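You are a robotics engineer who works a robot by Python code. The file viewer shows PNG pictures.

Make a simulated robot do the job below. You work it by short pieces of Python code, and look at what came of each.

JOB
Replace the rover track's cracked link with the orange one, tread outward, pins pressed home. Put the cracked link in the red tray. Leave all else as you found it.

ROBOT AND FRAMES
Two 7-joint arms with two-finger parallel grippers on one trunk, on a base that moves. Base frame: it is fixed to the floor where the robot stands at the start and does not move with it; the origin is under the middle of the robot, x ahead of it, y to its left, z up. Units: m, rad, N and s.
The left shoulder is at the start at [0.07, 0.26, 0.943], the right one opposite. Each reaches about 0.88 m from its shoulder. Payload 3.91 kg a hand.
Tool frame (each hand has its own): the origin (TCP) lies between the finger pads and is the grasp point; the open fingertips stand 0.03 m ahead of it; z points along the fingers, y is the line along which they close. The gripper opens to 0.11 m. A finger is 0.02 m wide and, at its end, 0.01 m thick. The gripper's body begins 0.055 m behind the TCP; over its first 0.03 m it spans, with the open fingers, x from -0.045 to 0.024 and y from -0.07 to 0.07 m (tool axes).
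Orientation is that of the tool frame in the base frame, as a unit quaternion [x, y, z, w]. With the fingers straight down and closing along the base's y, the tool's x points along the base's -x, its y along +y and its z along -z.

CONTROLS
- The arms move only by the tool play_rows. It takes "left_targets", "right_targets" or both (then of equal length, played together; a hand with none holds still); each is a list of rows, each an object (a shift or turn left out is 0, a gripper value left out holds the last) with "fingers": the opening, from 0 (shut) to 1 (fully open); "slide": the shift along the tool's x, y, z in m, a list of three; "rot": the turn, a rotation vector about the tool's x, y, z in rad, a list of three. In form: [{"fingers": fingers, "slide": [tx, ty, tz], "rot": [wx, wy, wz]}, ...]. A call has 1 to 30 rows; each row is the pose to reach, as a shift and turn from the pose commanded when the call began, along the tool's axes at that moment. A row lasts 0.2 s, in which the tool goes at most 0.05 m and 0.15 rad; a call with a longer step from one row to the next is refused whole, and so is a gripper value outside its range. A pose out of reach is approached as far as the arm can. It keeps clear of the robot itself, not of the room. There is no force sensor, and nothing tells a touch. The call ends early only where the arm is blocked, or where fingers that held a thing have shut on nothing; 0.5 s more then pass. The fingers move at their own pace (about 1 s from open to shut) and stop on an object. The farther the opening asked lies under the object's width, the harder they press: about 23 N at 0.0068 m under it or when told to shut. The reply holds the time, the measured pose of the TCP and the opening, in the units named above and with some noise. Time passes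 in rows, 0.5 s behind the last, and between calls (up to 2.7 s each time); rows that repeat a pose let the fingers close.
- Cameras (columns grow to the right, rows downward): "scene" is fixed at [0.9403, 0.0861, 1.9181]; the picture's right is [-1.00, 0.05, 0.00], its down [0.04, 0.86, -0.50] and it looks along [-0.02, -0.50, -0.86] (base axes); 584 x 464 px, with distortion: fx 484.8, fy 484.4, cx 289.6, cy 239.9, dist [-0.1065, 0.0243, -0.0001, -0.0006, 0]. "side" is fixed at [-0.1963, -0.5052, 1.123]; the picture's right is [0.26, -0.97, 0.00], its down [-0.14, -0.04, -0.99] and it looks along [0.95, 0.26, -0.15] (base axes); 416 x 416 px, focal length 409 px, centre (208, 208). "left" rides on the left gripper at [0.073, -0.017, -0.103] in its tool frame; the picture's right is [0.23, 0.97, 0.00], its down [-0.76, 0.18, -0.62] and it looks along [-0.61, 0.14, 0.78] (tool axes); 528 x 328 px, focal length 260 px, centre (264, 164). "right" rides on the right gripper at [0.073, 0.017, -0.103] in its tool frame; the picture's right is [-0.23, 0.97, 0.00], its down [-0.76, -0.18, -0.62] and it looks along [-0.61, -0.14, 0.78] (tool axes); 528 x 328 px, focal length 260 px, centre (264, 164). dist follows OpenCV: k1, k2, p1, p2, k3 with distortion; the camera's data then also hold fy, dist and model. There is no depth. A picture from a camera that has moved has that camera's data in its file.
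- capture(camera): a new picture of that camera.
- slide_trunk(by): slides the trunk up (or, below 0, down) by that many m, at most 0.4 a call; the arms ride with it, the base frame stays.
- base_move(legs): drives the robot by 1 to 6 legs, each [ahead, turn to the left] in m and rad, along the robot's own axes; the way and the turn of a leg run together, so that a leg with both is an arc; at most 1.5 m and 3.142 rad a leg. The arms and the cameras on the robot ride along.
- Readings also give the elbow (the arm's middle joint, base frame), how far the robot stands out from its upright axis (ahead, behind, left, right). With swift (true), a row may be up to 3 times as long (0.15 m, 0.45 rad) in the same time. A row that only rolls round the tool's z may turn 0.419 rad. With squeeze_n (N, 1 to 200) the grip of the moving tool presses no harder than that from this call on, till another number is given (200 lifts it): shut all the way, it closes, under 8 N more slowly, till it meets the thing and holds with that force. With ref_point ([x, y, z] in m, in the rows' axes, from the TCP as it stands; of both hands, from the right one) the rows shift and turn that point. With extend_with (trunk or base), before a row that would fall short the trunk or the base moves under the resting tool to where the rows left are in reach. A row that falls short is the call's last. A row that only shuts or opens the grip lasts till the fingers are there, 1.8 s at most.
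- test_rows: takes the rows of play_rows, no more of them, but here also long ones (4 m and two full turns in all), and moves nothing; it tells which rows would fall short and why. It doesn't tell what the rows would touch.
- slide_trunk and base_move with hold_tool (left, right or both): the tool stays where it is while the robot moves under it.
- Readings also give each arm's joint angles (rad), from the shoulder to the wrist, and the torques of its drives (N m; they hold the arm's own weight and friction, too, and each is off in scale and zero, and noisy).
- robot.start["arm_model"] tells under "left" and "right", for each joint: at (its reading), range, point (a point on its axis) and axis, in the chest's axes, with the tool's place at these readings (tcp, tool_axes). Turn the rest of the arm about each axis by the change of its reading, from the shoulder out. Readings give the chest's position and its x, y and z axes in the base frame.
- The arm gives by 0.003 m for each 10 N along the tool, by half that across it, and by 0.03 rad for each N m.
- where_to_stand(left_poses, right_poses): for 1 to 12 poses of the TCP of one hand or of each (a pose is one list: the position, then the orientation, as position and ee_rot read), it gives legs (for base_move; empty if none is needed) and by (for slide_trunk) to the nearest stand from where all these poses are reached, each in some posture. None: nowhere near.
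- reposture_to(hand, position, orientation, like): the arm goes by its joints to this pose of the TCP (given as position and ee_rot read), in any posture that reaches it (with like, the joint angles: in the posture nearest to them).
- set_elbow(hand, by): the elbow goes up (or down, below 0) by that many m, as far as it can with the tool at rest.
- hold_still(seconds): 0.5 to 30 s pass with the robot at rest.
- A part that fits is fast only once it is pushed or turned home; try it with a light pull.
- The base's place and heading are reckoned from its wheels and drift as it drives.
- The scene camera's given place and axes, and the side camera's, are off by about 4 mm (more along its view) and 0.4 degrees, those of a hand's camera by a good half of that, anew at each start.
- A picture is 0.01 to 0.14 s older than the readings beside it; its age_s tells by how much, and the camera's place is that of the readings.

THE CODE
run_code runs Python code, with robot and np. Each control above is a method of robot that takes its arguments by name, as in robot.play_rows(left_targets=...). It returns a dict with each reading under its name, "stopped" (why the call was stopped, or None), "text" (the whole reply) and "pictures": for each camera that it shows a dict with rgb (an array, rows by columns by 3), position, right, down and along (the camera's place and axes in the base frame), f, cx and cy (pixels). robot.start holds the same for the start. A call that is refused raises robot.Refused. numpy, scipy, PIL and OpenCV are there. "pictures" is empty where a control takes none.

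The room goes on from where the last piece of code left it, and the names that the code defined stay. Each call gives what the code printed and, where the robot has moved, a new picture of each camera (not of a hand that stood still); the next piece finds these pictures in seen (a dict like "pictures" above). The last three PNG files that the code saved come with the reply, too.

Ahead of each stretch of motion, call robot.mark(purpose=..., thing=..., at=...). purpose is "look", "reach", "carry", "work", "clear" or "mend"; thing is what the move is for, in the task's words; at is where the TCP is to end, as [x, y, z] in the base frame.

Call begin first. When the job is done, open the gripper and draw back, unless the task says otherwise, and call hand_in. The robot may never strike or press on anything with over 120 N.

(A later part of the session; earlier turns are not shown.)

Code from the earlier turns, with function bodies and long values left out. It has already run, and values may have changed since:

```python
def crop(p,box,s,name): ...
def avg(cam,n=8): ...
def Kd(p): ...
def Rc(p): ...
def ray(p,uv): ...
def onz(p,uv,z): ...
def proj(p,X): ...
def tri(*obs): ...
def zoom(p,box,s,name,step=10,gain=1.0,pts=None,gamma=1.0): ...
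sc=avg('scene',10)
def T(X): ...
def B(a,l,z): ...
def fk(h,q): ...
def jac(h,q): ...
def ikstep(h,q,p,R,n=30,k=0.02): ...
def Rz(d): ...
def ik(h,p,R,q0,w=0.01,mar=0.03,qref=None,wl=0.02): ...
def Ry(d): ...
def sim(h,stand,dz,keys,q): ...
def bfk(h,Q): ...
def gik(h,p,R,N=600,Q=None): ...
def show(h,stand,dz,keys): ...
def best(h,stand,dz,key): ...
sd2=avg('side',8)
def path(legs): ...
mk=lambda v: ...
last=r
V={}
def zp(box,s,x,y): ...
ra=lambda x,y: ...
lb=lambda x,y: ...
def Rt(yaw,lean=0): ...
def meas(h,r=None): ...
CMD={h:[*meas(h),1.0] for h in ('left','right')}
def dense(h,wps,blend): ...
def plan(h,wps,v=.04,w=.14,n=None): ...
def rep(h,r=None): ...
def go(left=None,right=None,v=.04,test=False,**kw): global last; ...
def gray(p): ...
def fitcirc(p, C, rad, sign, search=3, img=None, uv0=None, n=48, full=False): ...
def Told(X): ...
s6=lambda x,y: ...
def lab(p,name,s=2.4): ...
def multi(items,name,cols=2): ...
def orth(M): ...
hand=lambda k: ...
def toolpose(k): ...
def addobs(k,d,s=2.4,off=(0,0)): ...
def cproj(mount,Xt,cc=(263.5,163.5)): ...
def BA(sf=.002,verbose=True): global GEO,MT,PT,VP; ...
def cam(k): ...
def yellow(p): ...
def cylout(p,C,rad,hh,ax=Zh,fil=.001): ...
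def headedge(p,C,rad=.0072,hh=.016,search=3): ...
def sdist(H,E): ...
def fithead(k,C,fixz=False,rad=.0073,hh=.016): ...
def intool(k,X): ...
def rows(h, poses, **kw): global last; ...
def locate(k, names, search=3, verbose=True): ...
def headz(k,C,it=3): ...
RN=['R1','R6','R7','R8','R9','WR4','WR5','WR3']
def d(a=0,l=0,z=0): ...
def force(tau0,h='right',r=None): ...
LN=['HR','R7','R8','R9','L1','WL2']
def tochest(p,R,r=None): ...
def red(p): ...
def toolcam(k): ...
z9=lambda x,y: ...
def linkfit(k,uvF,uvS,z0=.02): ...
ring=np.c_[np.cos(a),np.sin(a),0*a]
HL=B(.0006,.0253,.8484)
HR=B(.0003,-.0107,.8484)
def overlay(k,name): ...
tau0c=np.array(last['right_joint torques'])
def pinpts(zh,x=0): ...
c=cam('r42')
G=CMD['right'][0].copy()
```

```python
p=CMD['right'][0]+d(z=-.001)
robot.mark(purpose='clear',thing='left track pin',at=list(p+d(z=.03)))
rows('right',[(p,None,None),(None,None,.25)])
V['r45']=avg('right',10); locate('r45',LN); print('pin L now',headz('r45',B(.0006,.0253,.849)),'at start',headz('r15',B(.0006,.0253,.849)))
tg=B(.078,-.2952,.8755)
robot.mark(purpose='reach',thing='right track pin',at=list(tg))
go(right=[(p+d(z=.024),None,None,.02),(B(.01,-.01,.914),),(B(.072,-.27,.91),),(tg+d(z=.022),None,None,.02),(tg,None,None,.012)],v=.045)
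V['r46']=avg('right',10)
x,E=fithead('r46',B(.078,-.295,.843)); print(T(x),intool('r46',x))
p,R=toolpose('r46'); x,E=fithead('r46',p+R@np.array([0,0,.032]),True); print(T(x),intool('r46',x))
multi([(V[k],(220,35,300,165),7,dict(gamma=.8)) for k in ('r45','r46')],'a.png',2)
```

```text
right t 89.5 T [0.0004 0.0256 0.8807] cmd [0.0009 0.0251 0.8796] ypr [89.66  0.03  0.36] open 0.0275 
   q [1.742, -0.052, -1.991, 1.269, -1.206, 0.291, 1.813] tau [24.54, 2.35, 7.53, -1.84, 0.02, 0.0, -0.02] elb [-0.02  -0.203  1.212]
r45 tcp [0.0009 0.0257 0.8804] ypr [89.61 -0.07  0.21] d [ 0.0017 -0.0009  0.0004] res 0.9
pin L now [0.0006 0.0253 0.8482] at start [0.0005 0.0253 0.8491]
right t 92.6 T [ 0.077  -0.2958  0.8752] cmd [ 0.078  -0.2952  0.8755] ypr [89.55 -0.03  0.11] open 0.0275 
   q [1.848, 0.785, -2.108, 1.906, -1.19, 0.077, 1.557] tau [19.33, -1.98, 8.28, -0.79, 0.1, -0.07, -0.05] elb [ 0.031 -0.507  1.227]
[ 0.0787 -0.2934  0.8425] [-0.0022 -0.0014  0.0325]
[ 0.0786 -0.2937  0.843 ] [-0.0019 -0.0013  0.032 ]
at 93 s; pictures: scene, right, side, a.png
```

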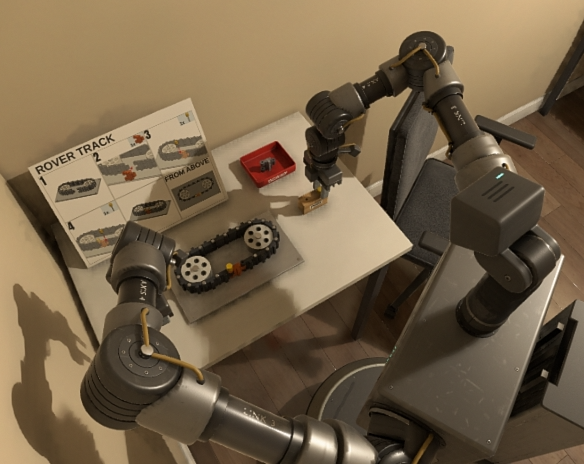

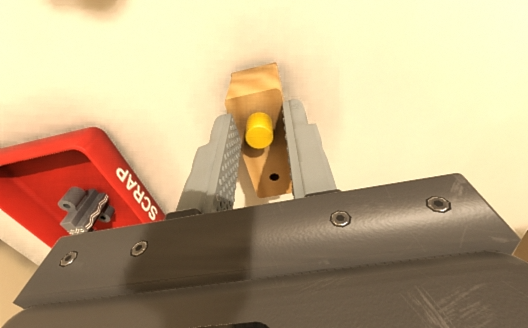

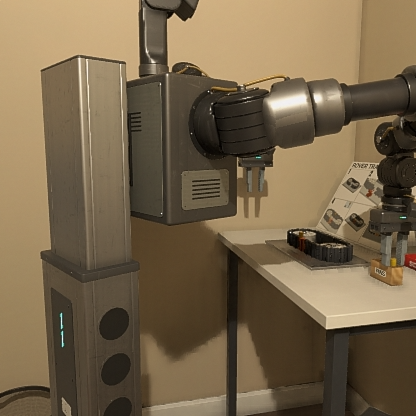

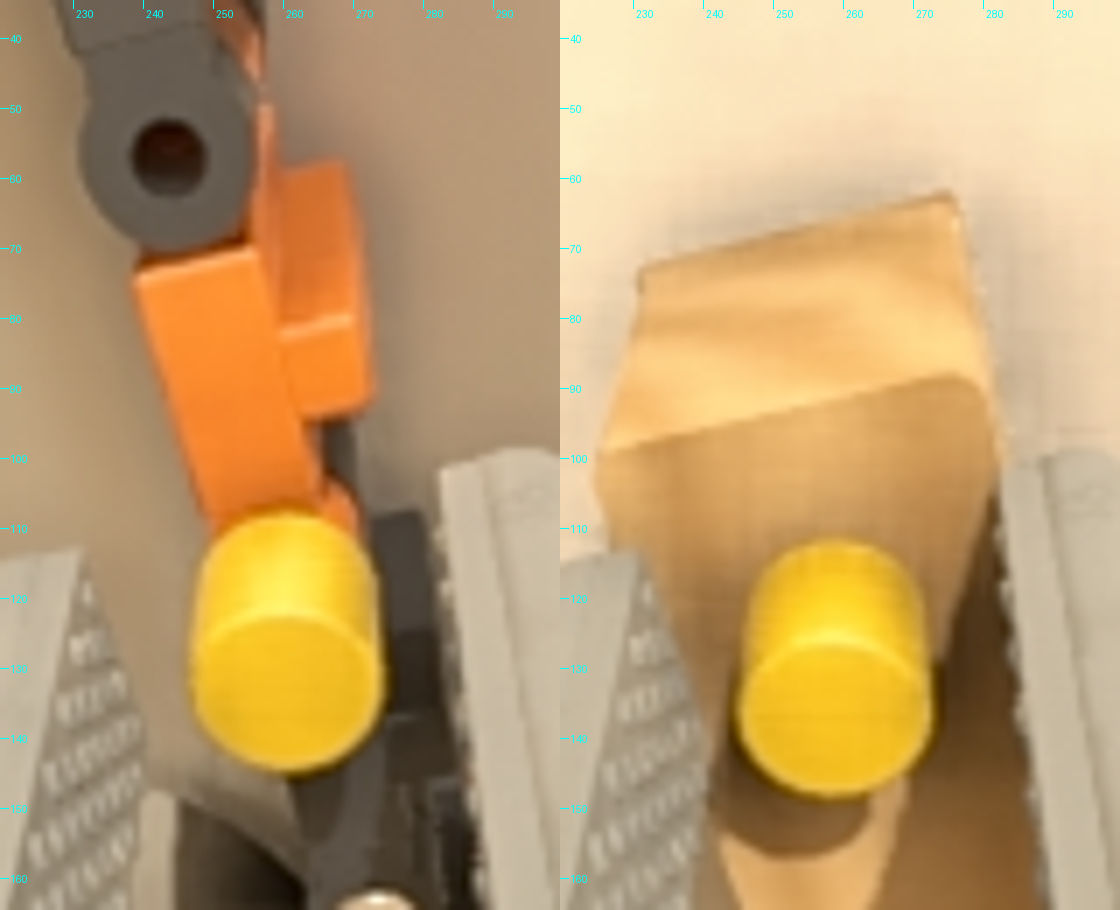

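```python
p=CMD['right'][0]+d(.0010,.0016,-.0003); tau0b=np.array(last['right_joint torques'])
rows('right',[(p,None,.2),(None,None,0)]); print(force(tau0b))
V['r47']=avg('right',8)
tg=B(.0002,-.0112,.926)
robot.mark(purpose='carry',thing='right track pin',at=list(tg))
go(right=[(p+d(z=.042),None,None,.012),(p+d(-.005,.015,.06),None,None,.025),(B(.008,-.036,.938),),(tg,None,None,.015)],v=.04)
V['r48']=avg('right',12); locate('r48',['R1','R6','R7','R8','R9','WR4','WR5']); tau0c=np.array(last['right_joint torques'])
c=cam('r48'); uv,r_,e=fitcirc(c,HR,.0027,1); X=onz(c,uv,.8484); print(uv,r_,e,T(X),intool('r48',X),intool('r48',HR))
multi([(V['r39'],(235,70,290,155),10,dict(gamma=.6)),(V['r48'],(235,70,290,155),10,dict(gamma=.6))],'a.png')
```

```text
right t 93.3 T [ 0.0781 -0.2933  0.8754] cmd [ 0.079  -0.2936  0.8752] ypr [89.55 -0.03  0.11] open 0.0133 
   q [1.845, 0.78, -2.107, 1.899, -1.189, 0.079, 1.555] tau [20.13, -1.91, 8.33, -0.36, 0.02, -0.04, -0.04] elb [ 0.031 -0.507  1.225]
[-0.6 -0.3  1.1]
right t 96.5 T [-0.0006 -0.0112  0.9264] cmd [ 0.0002 -0.0112  0.926 ] ypr [89.55  0.08  0.14] open 0.0133 
   q [1.838, 0.065, -1.939, 1.473, -1.248, 0.302, 1.883] tau [23.81, 2.14, 8.2, -1.61, 0.1, -0.06, 0.0] elb [-0.005 -0.242  1.252]
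r48 tcp [-0.0006 -0.0112  0.9264] ypr [89.55  0.05  0.13] d [ 0.0004 -0.0008  0.0001] res 1.2
[259.8354  89.6535] 0.0023908115515075363 0.37095966278714043 [ 0.0003 -0.0108  0.8484] [-0.0004 -0.001   0.078 ] [-0.0005 -0.001   0.078 ]
at 96 s; pictures: scene, right, side, a.png
```

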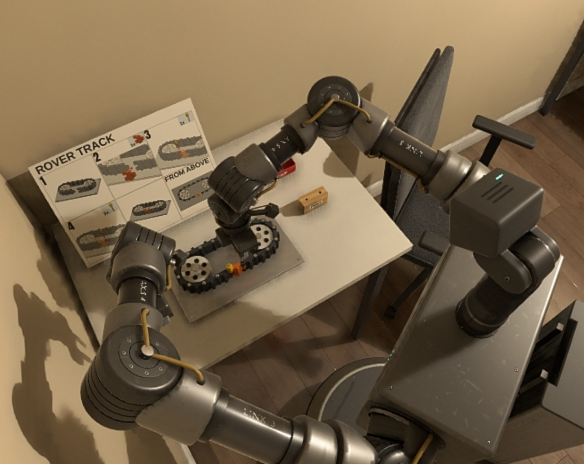

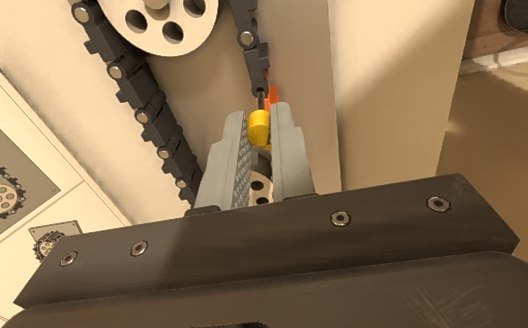

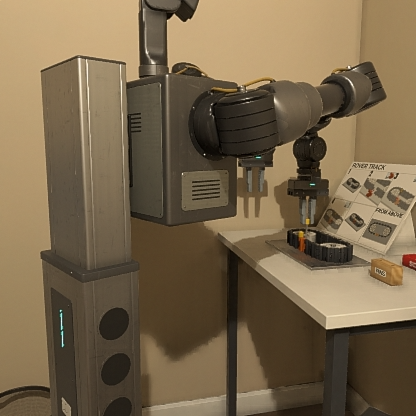

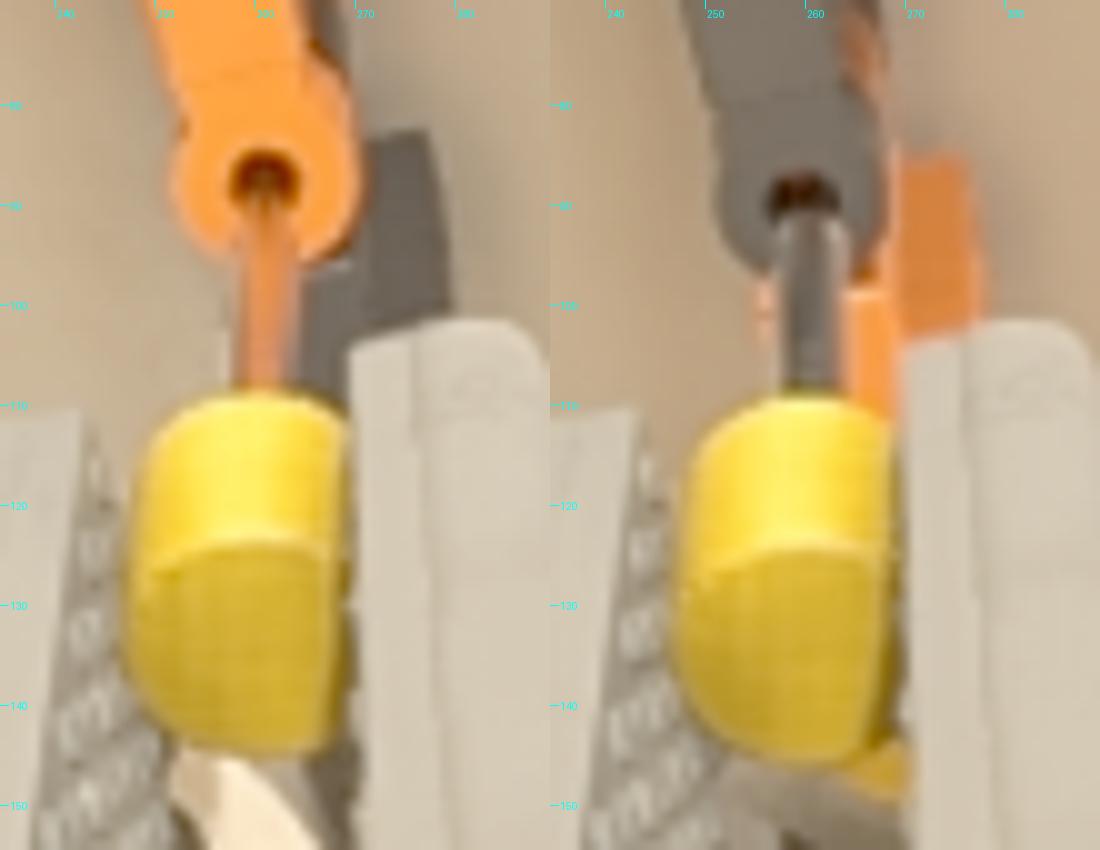

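```python
G=CMD['right'][0]+d(.0006,.0001,0)
robot.mark(purpose='work',thing='right track pin',at=list(B(.0003,-.0107,.88)))
rows('right',[(G+d(z=-z),None,None) for z in (.001,.003,.0055,.008,.0105,.012)]); print(force(tau0c))
V['r49']=avg('right',10); locate('r49',['R1','R6','R7','R8','R9','WR4','WR5']); c=cam('r49'); print(intool('r49',HR))
zoom(V['r49'],(230,60,290,155),10,'a.png',gamma=.6,pts=proj(c,np.vstack([HR+.006*ring,HR+.0027*ring[::2]])))
```

```text
right t 98.0 T [ 0.0009 -0.0093  0.9156] cmd [ 0.0008 -0.0111  0.914 ] ypr [89.55 -0.17  0.19] open 0.0133 
   q [1.815, 0.063, -1.946, 1.464, -1.236, 0.283, 1.876] tau [23.52, 2.44, 7.3, -1.7, -0.3, -0.05, -0.02] elb [-0.004 -0.241  1.241]
[ 0.6 -1.3 -1.1]
r49 tcp [ 0.0008 -0.0103  0.9141] ypr [89.59 -0.21  0.16] d [ 0.0001 -0.0011  0.0007] res 1.1
[0.0006 0.0003 0.0657]
at 98 s; pictures: scene, right, side, a.png
```

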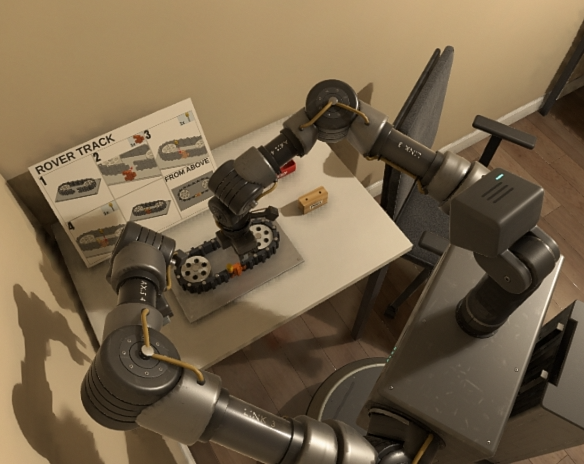

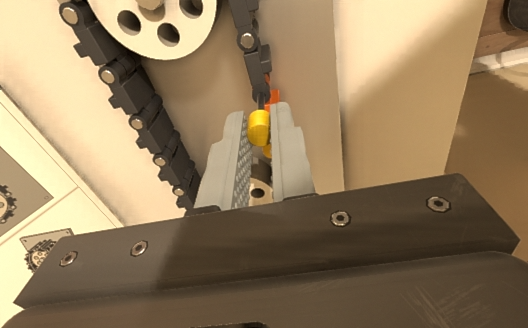

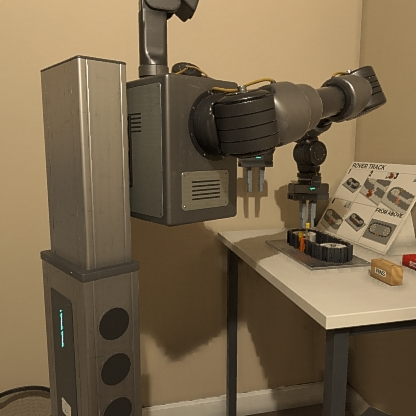

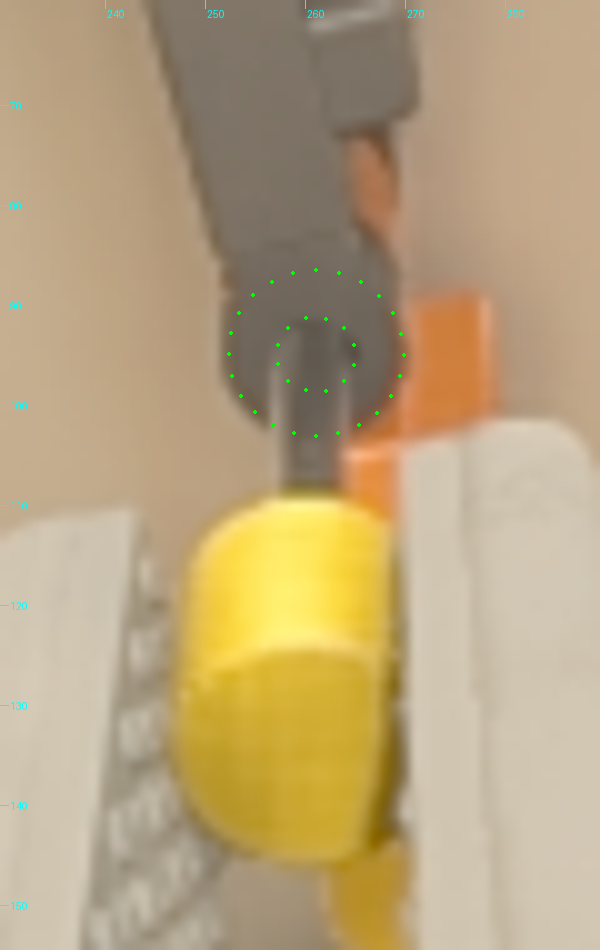

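```python
G=CMD['right'][0]+d(-.0002,-.0002,0)
rows('right',[(G+d(z=-z),None,None) for z in (.0015,.004,.0065,.009,.012,.015)]); print(force(tau0c))
V['r50']=avg('right',10); locate('r50',RN); c=cam('r50'); print(intool('r50',HR))
zoom(V['r50'],(230,60,290,165),10,'a.png',gamma=.6,pts=proj(c,np.vstack([HR+.006*ring,HR+.0027*ring[::2]])))
```

```text
right t 99.5 T [ 0.0022 -0.0105  0.8997] cmd [ 0.0006 -0.0113  0.899 ] ypr [89.33 -0.11  0.44] open 0.0133 
   q [1.798, 0.059, -1.976, 1.457, -1.203, 0.274, 1.876] tau [23.68, 3.4, 6.66, -2.4, -0.48, -0.49, -0.08] elb [-0.002 -0.239  1.236]
[ 2.8 -1.3 -1.8]
r50 tcp [ 0.0012 -0.0107  0.8996] ypr [89.57 -0.06  0.4 ] d [ 0.0011 -0.0003  0.0021] res 0.9
[0.     0.0006 0.0512]
at 100 s; pictures: scene, right, side, a.png
```

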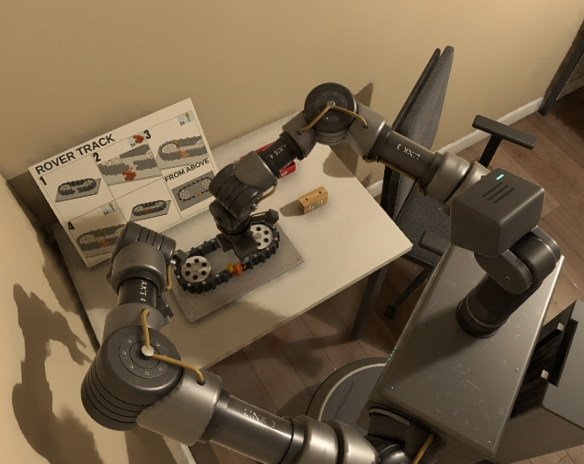

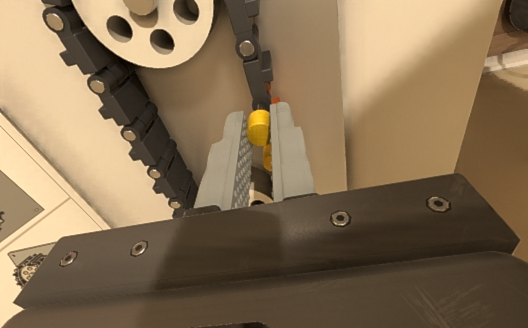

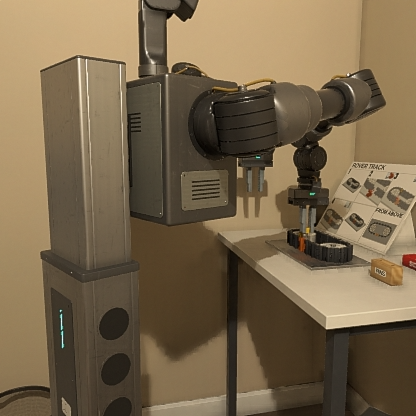

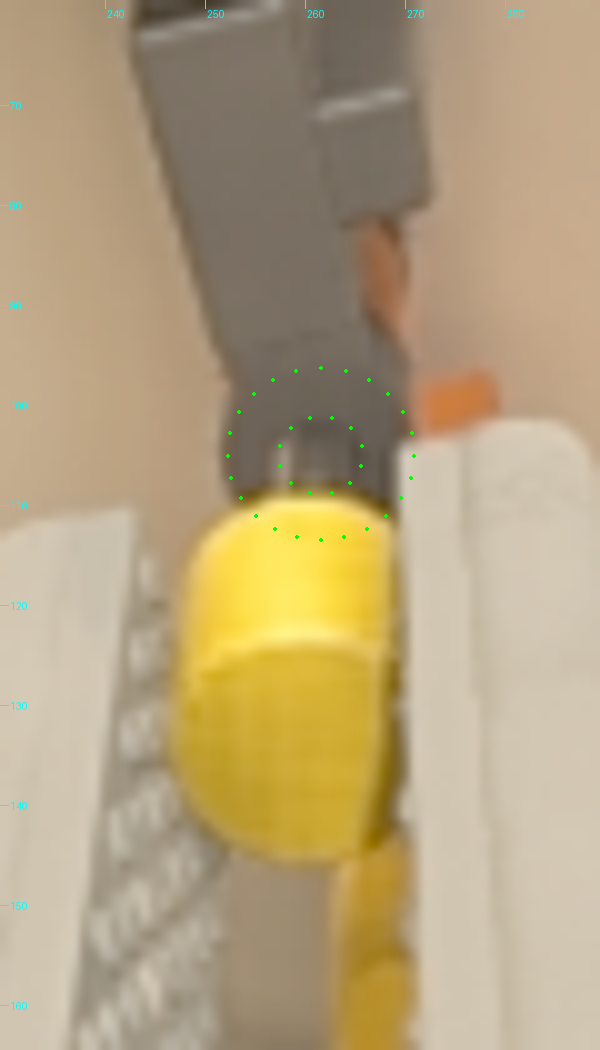

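```python
G=CMD['right'][0]+d(-.0007,.0001,0)
rows('right',[(G+d(z=-z),None,None) for z in (.0015,.004,.0065,.009,.0115,.014)]); Fz=force(tau0c); print(Fz)
V['r51']=avg('right',6); locate('r51',RN); print(intool('r51',HR))
if np.abs(Fz[:2]).max()<3.5 and Fz[2]>-12:
    rows('right',[(G+d(z=-z),None,None) for z in (.0165,.019,.021,.023,.0245,.0255)]); print(force(tau0c))
V['r52']=avg('right',10); locate('r52',RN); print(intool('r52',HR))
multi([(V[k],(225,35,290,155),6.5,dict(gamma=.7)) for k in ('r4','r51','r52')],'a.png',3)
```

```text
right t 101.1 T [ 0.0002 -0.0116  0.8875] cmd [-0.0001 -0.0112  0.885 ] ypr [89.55 -0.08 -0.14] open 0.0133 
   q [1.775, 0.056, -1.983, 1.457, -1.194, 0.244, 1.881] tau [20.31, 1.71, 6.17, -1.02, -0.28, 0.32, -0.09] elb [-0.003 -0.237  1.226]
[-0.7 -1.6 -6.6]
r51 tcp [ 0.0005 -0.0109  0.8873] ypr [89.53 -0.16 -0.11] d [0.0008 0.0015 0.0016] res 1.4
[-0.0001  0.0003  0.0389]
right t 102.3 T [-0.0001 -0.0106  0.8794] cmd [-0.0001 -0.0112  0.8735] ypr [89.55 -0.08 -0.14] open 0.0133 
   q [1.758, 0.051, -1.988, 1.449, -1.187, 0.23, 1.88] tau [17.49, 1.47, 5.23, -0.49, 0.08, 0.48, -0.09] elb [-0.002 -0.233  1.221]
[ -1.4  -0.7 -12.5]
r52 tcp [ 0.0002 -0.0107  0.8789] ypr [89.52 -0.09 -0.23] d [0.0012 0.0005 0.0011] res 1.5
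[0.0001 0.0001 0.0305]
at 102 s; pictures: scene, right, side, a.png
```

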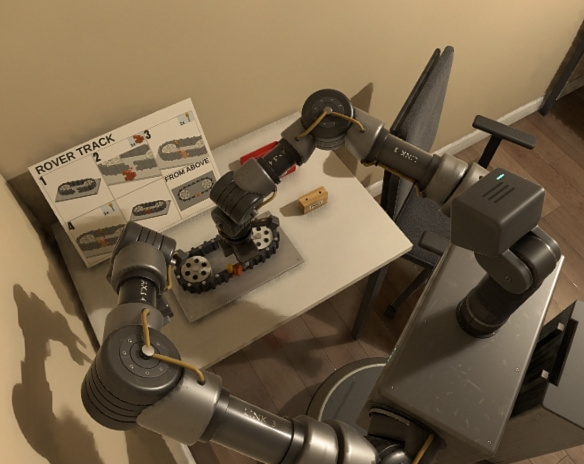

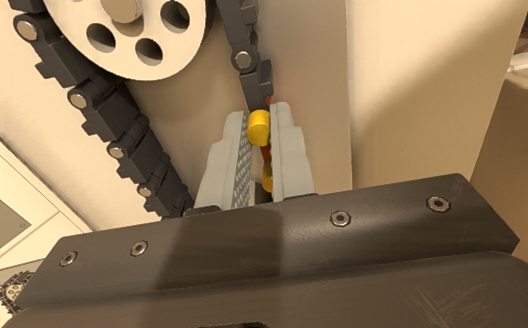

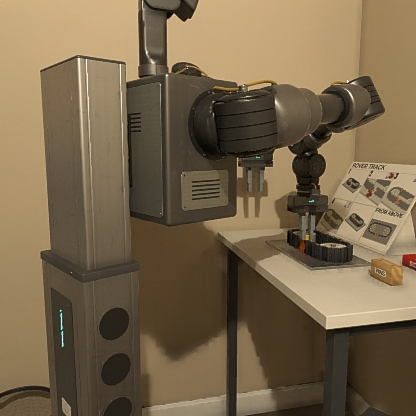

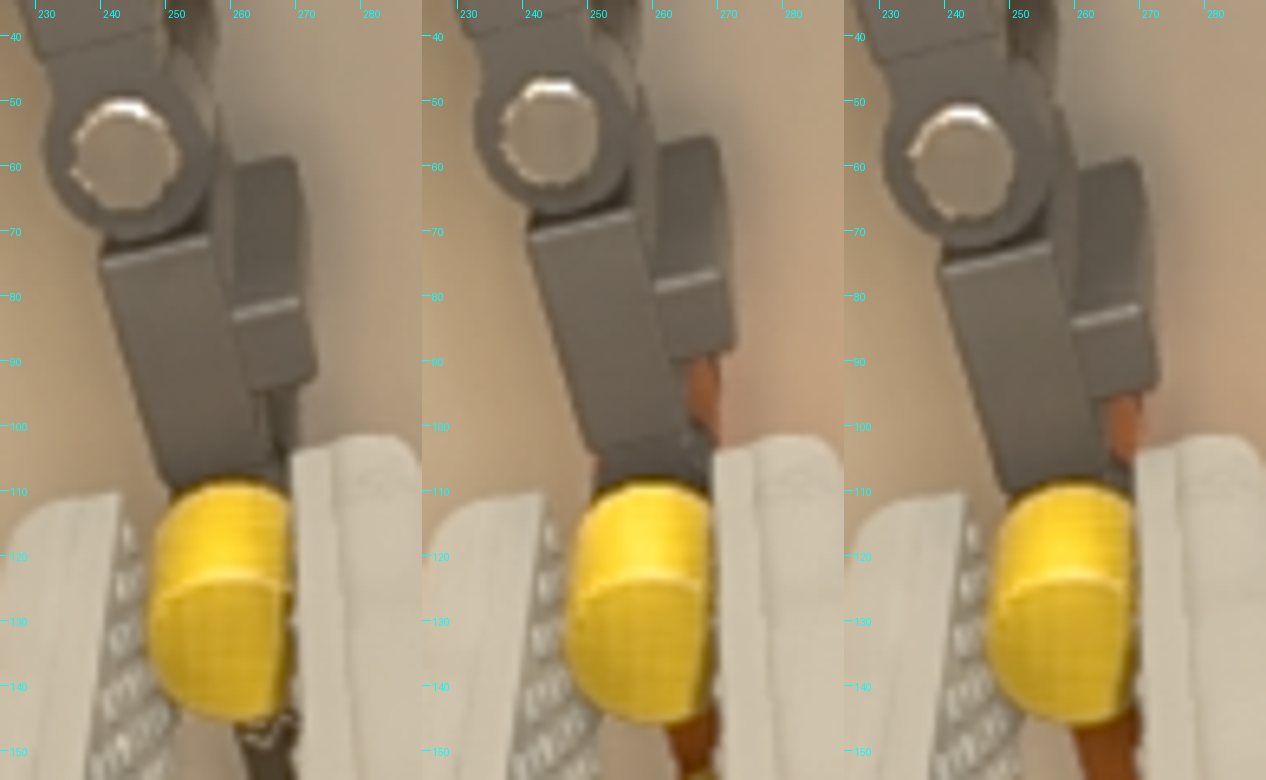

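```python
G=CMD['right'][0].copy()
rows('right',[(np.r_[G[:2],z],None,None) for z in (.8768,.8791,.8801)]); Fz=force(tau0c); print(Fz)
V['r53']=avg('right',10); locate('r53',RN)
held=VP['r53'][0][2]-VP['r52'][0][2]; print('rose by',held)
if held<.0005:
    p=CMD['right'][0]+d(z=-.001)
    robot.mark(purpose='clear',thing='right track pin',at=list(B(-.04,-.13,1.0)))
    rows('right',[(p,None,None),(None,None,.3)])
    V['r54']=avg('right',10); locate('r54',RN); print('R',headz('r54',B(.0003,-.0107,.849)),'start',headz('r3',B(.0003,-.0107,.849)),'L',headz('r54',B(.0006,.0253,.849)),'start',headz('r3',B(.0006,.0253,.849)))
    multi([(V[k],(220,35,305,200),6,dict(gamma=.7)) for k in ('r3','r54')],'a.png',2)
```

```text
right t 103.2 T [ 0.0003 -0.0105  0.8794] cmd [-0.0001 -0.0112  0.8801] ypr [89.66  0.19  0.17] open 0.0133 
   q [1.759, 0.051, -1.986, 1.445, -1.19, 0.239, 1.876] tau [25.31, 1.83, 8.25, -2.09, -0.14, 0.05, -0.09] elb [-0.002 -0.233  1.221]
[ 0.3 -0.8  2.4]
r53 tcp [ 0.0006 -0.0105  0.879 ] ypr [89.62  0.07  0.21] d [ 0.0007 -0.0002 -0.0002] res 1.2
rose by 0.00010310863019813432
right t 103.8 T [ 0.0019 -0.0104  0.8795] cmd [-0.0001 -0.0112  0.8791] ypr [89.66  0.19  0.17] open 0.0334 
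   q [1.759, 0.051, -1.986, 1.442, -1.192, 0.241, 1.873] tau [24.8, 2.22, 8.04, -1.33, 0.06, -0.04, -0.01] elb [-0.002 -0.237  1.222]
r54 tcp [ 0.0008 -0.0103  0.8799] ypr [89.57  0.12  0.13] d [ 0.0003 -0.      0.0007] res 1.0
R [ 0.0007 -0.0107  0.848 ] start [ 0.0003 -0.0107  0.849 ] L [0.0005 0.0253 0.8487] start [0.0004 0.0253 0.8494]
at 104 s; pictures: scene, right, side, a.png
```

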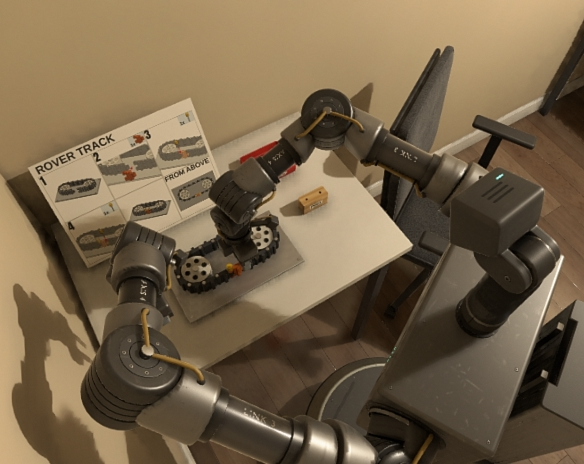

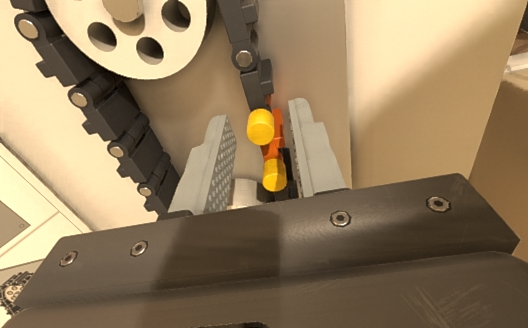

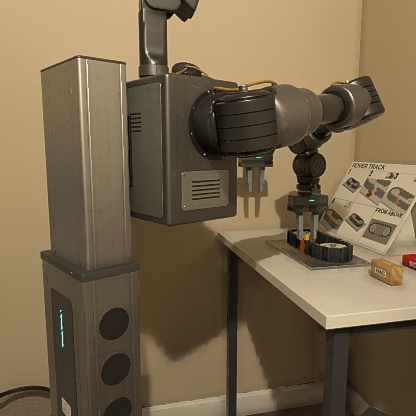

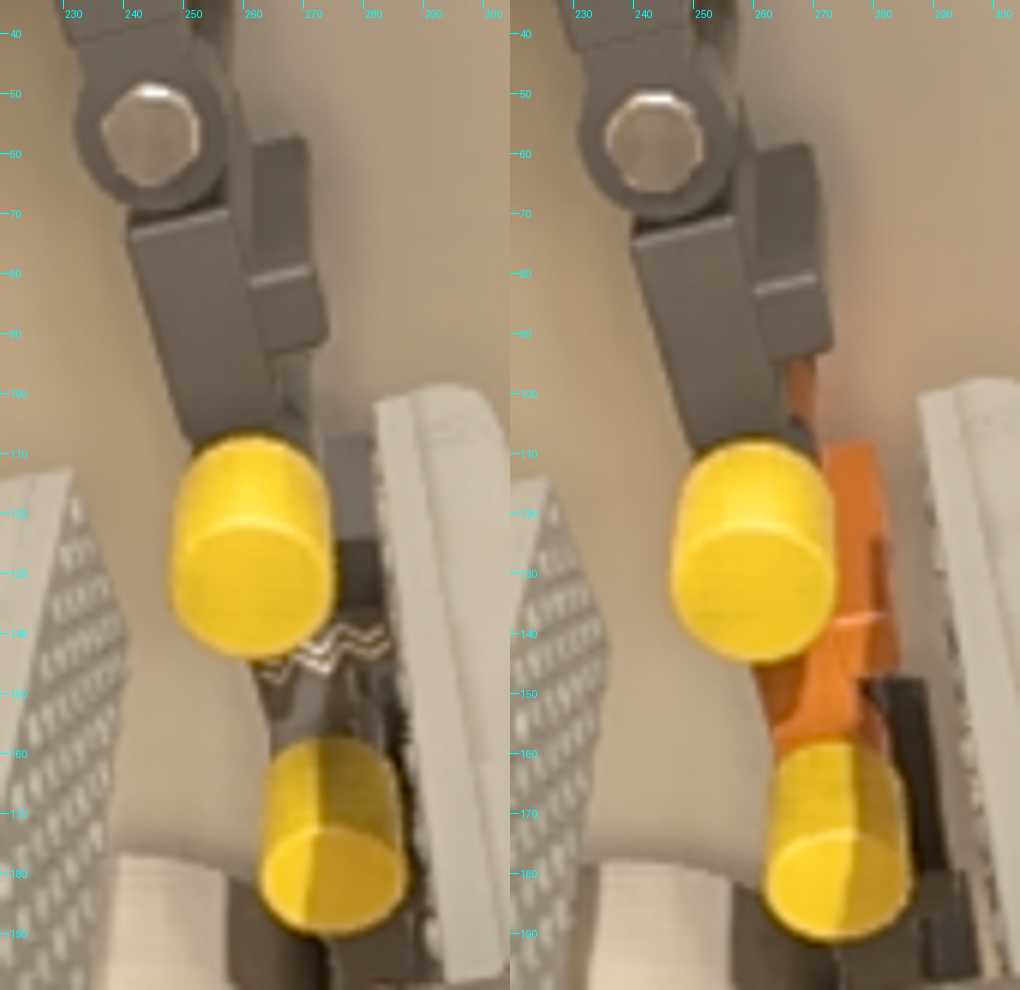

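```python
p=CMD['right'][0]
robot.mark(purpose='clear',thing='rover track',at=list(B(-.04,-.14,1.02)))
go(right=[(p+d(z=.03),None,.4,.02),(B(-.04,-.14,1.02),None,1.0)],v=.04)
V['r55']=avg('right',8); scE=avg('scene',8); sdE=avg('side',8)
multi([(sc,(20,80,430,420),2,dict(step=1000)),(scE,(20,80,430,420),2,dict(step=1000))],'a.png')
multi([(sd2,(275,215,355,270),8),(sdE,(275,215,355,270),8),(scE,(195,235,275,295),8),(V['r55'],(150,60,350,210),3.2,dict(step=1000))],'b.png')
```

```text
right t 105.7 T [-0.0405 -0.1389  1.0204] cmd [-0.04 -0.14  1.02] ypr [89.66  0.14 -0.08] open 0.1099 
   q [2.121, 0.372, -1.911, 2.053, -1.222, 0.393, 2.138] tau [19.41, 0.31, 7.68, -2.79, -0.08, 0.09, -0.07] elb [ 0.    -0.37   1.347]
at 106 s; pictures: scene, right, side, a.png, b.png
```

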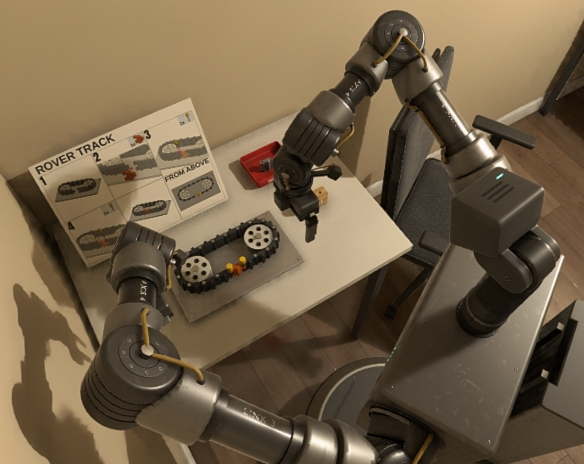

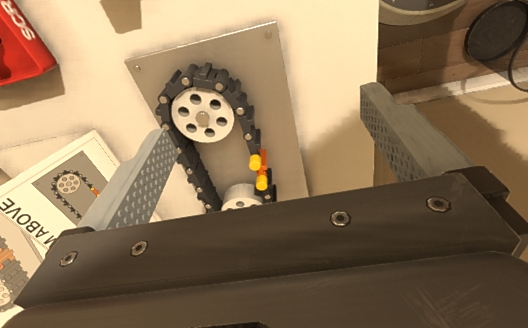

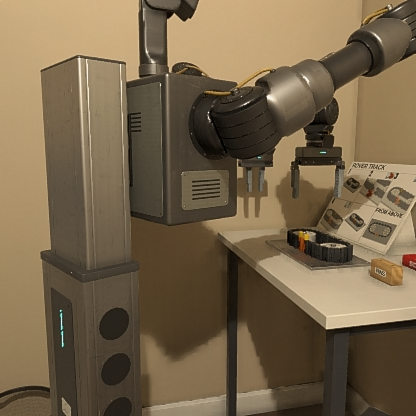

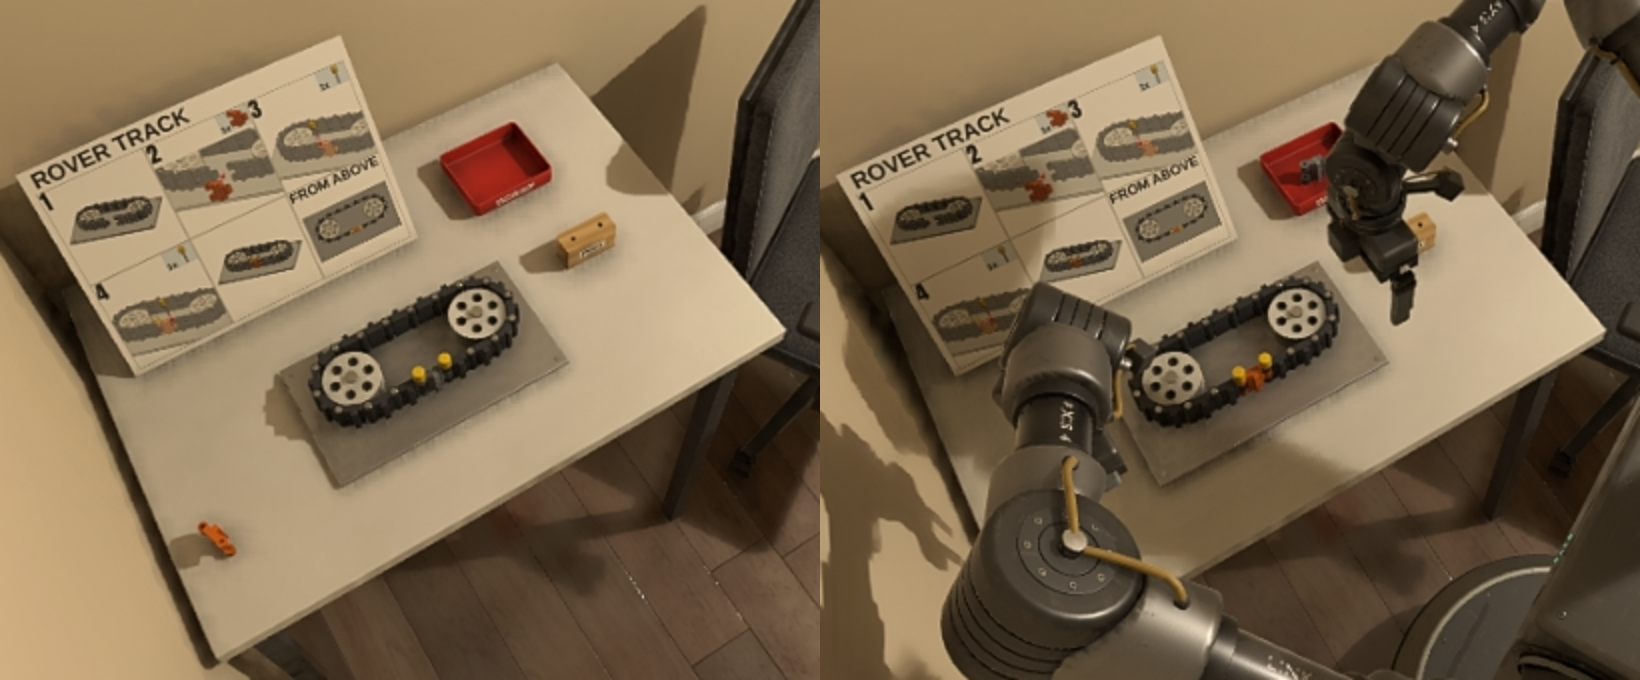

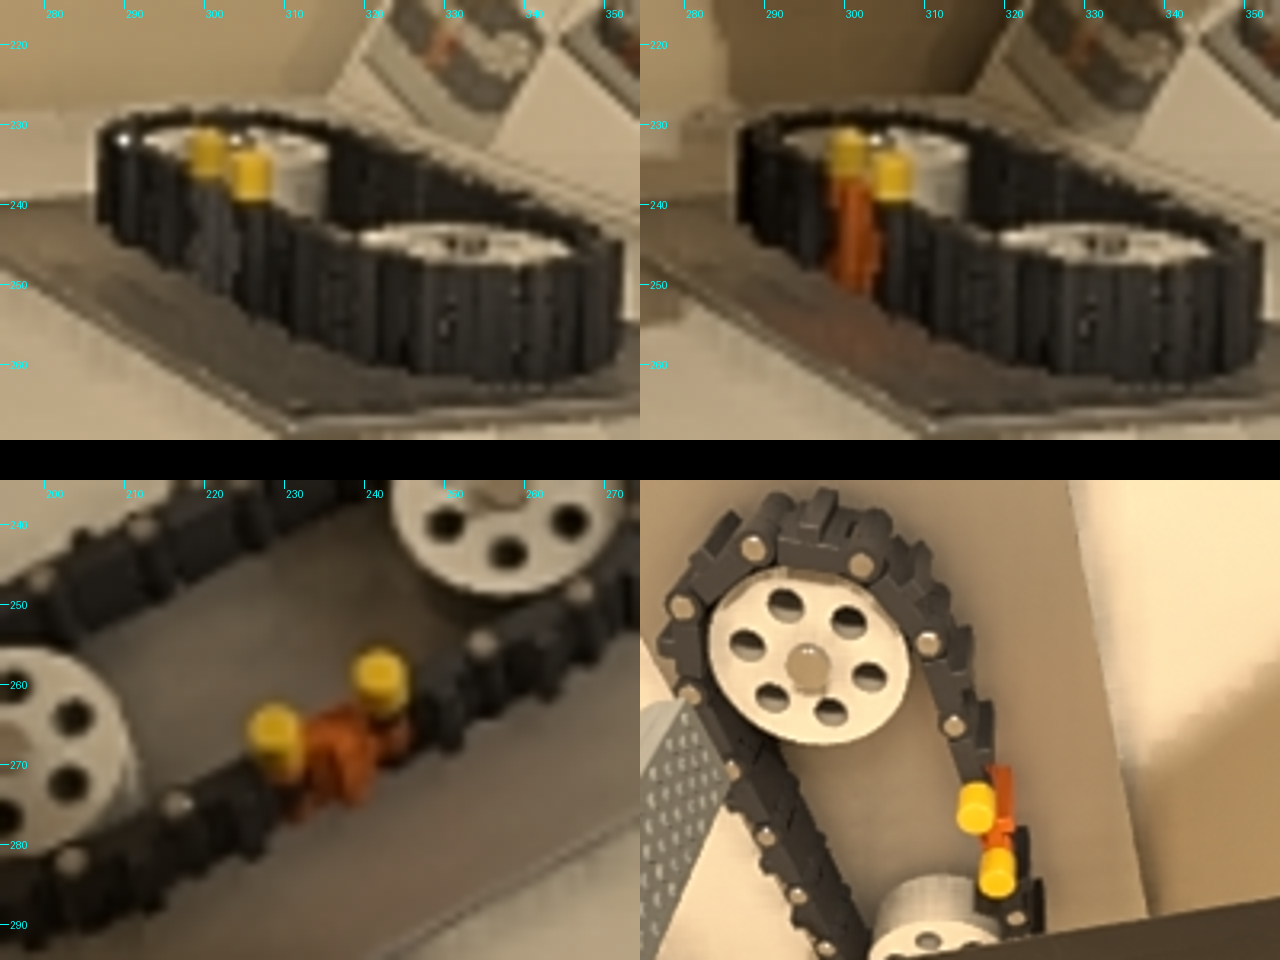

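Request:
hand_in()

```text
Handed in.
```

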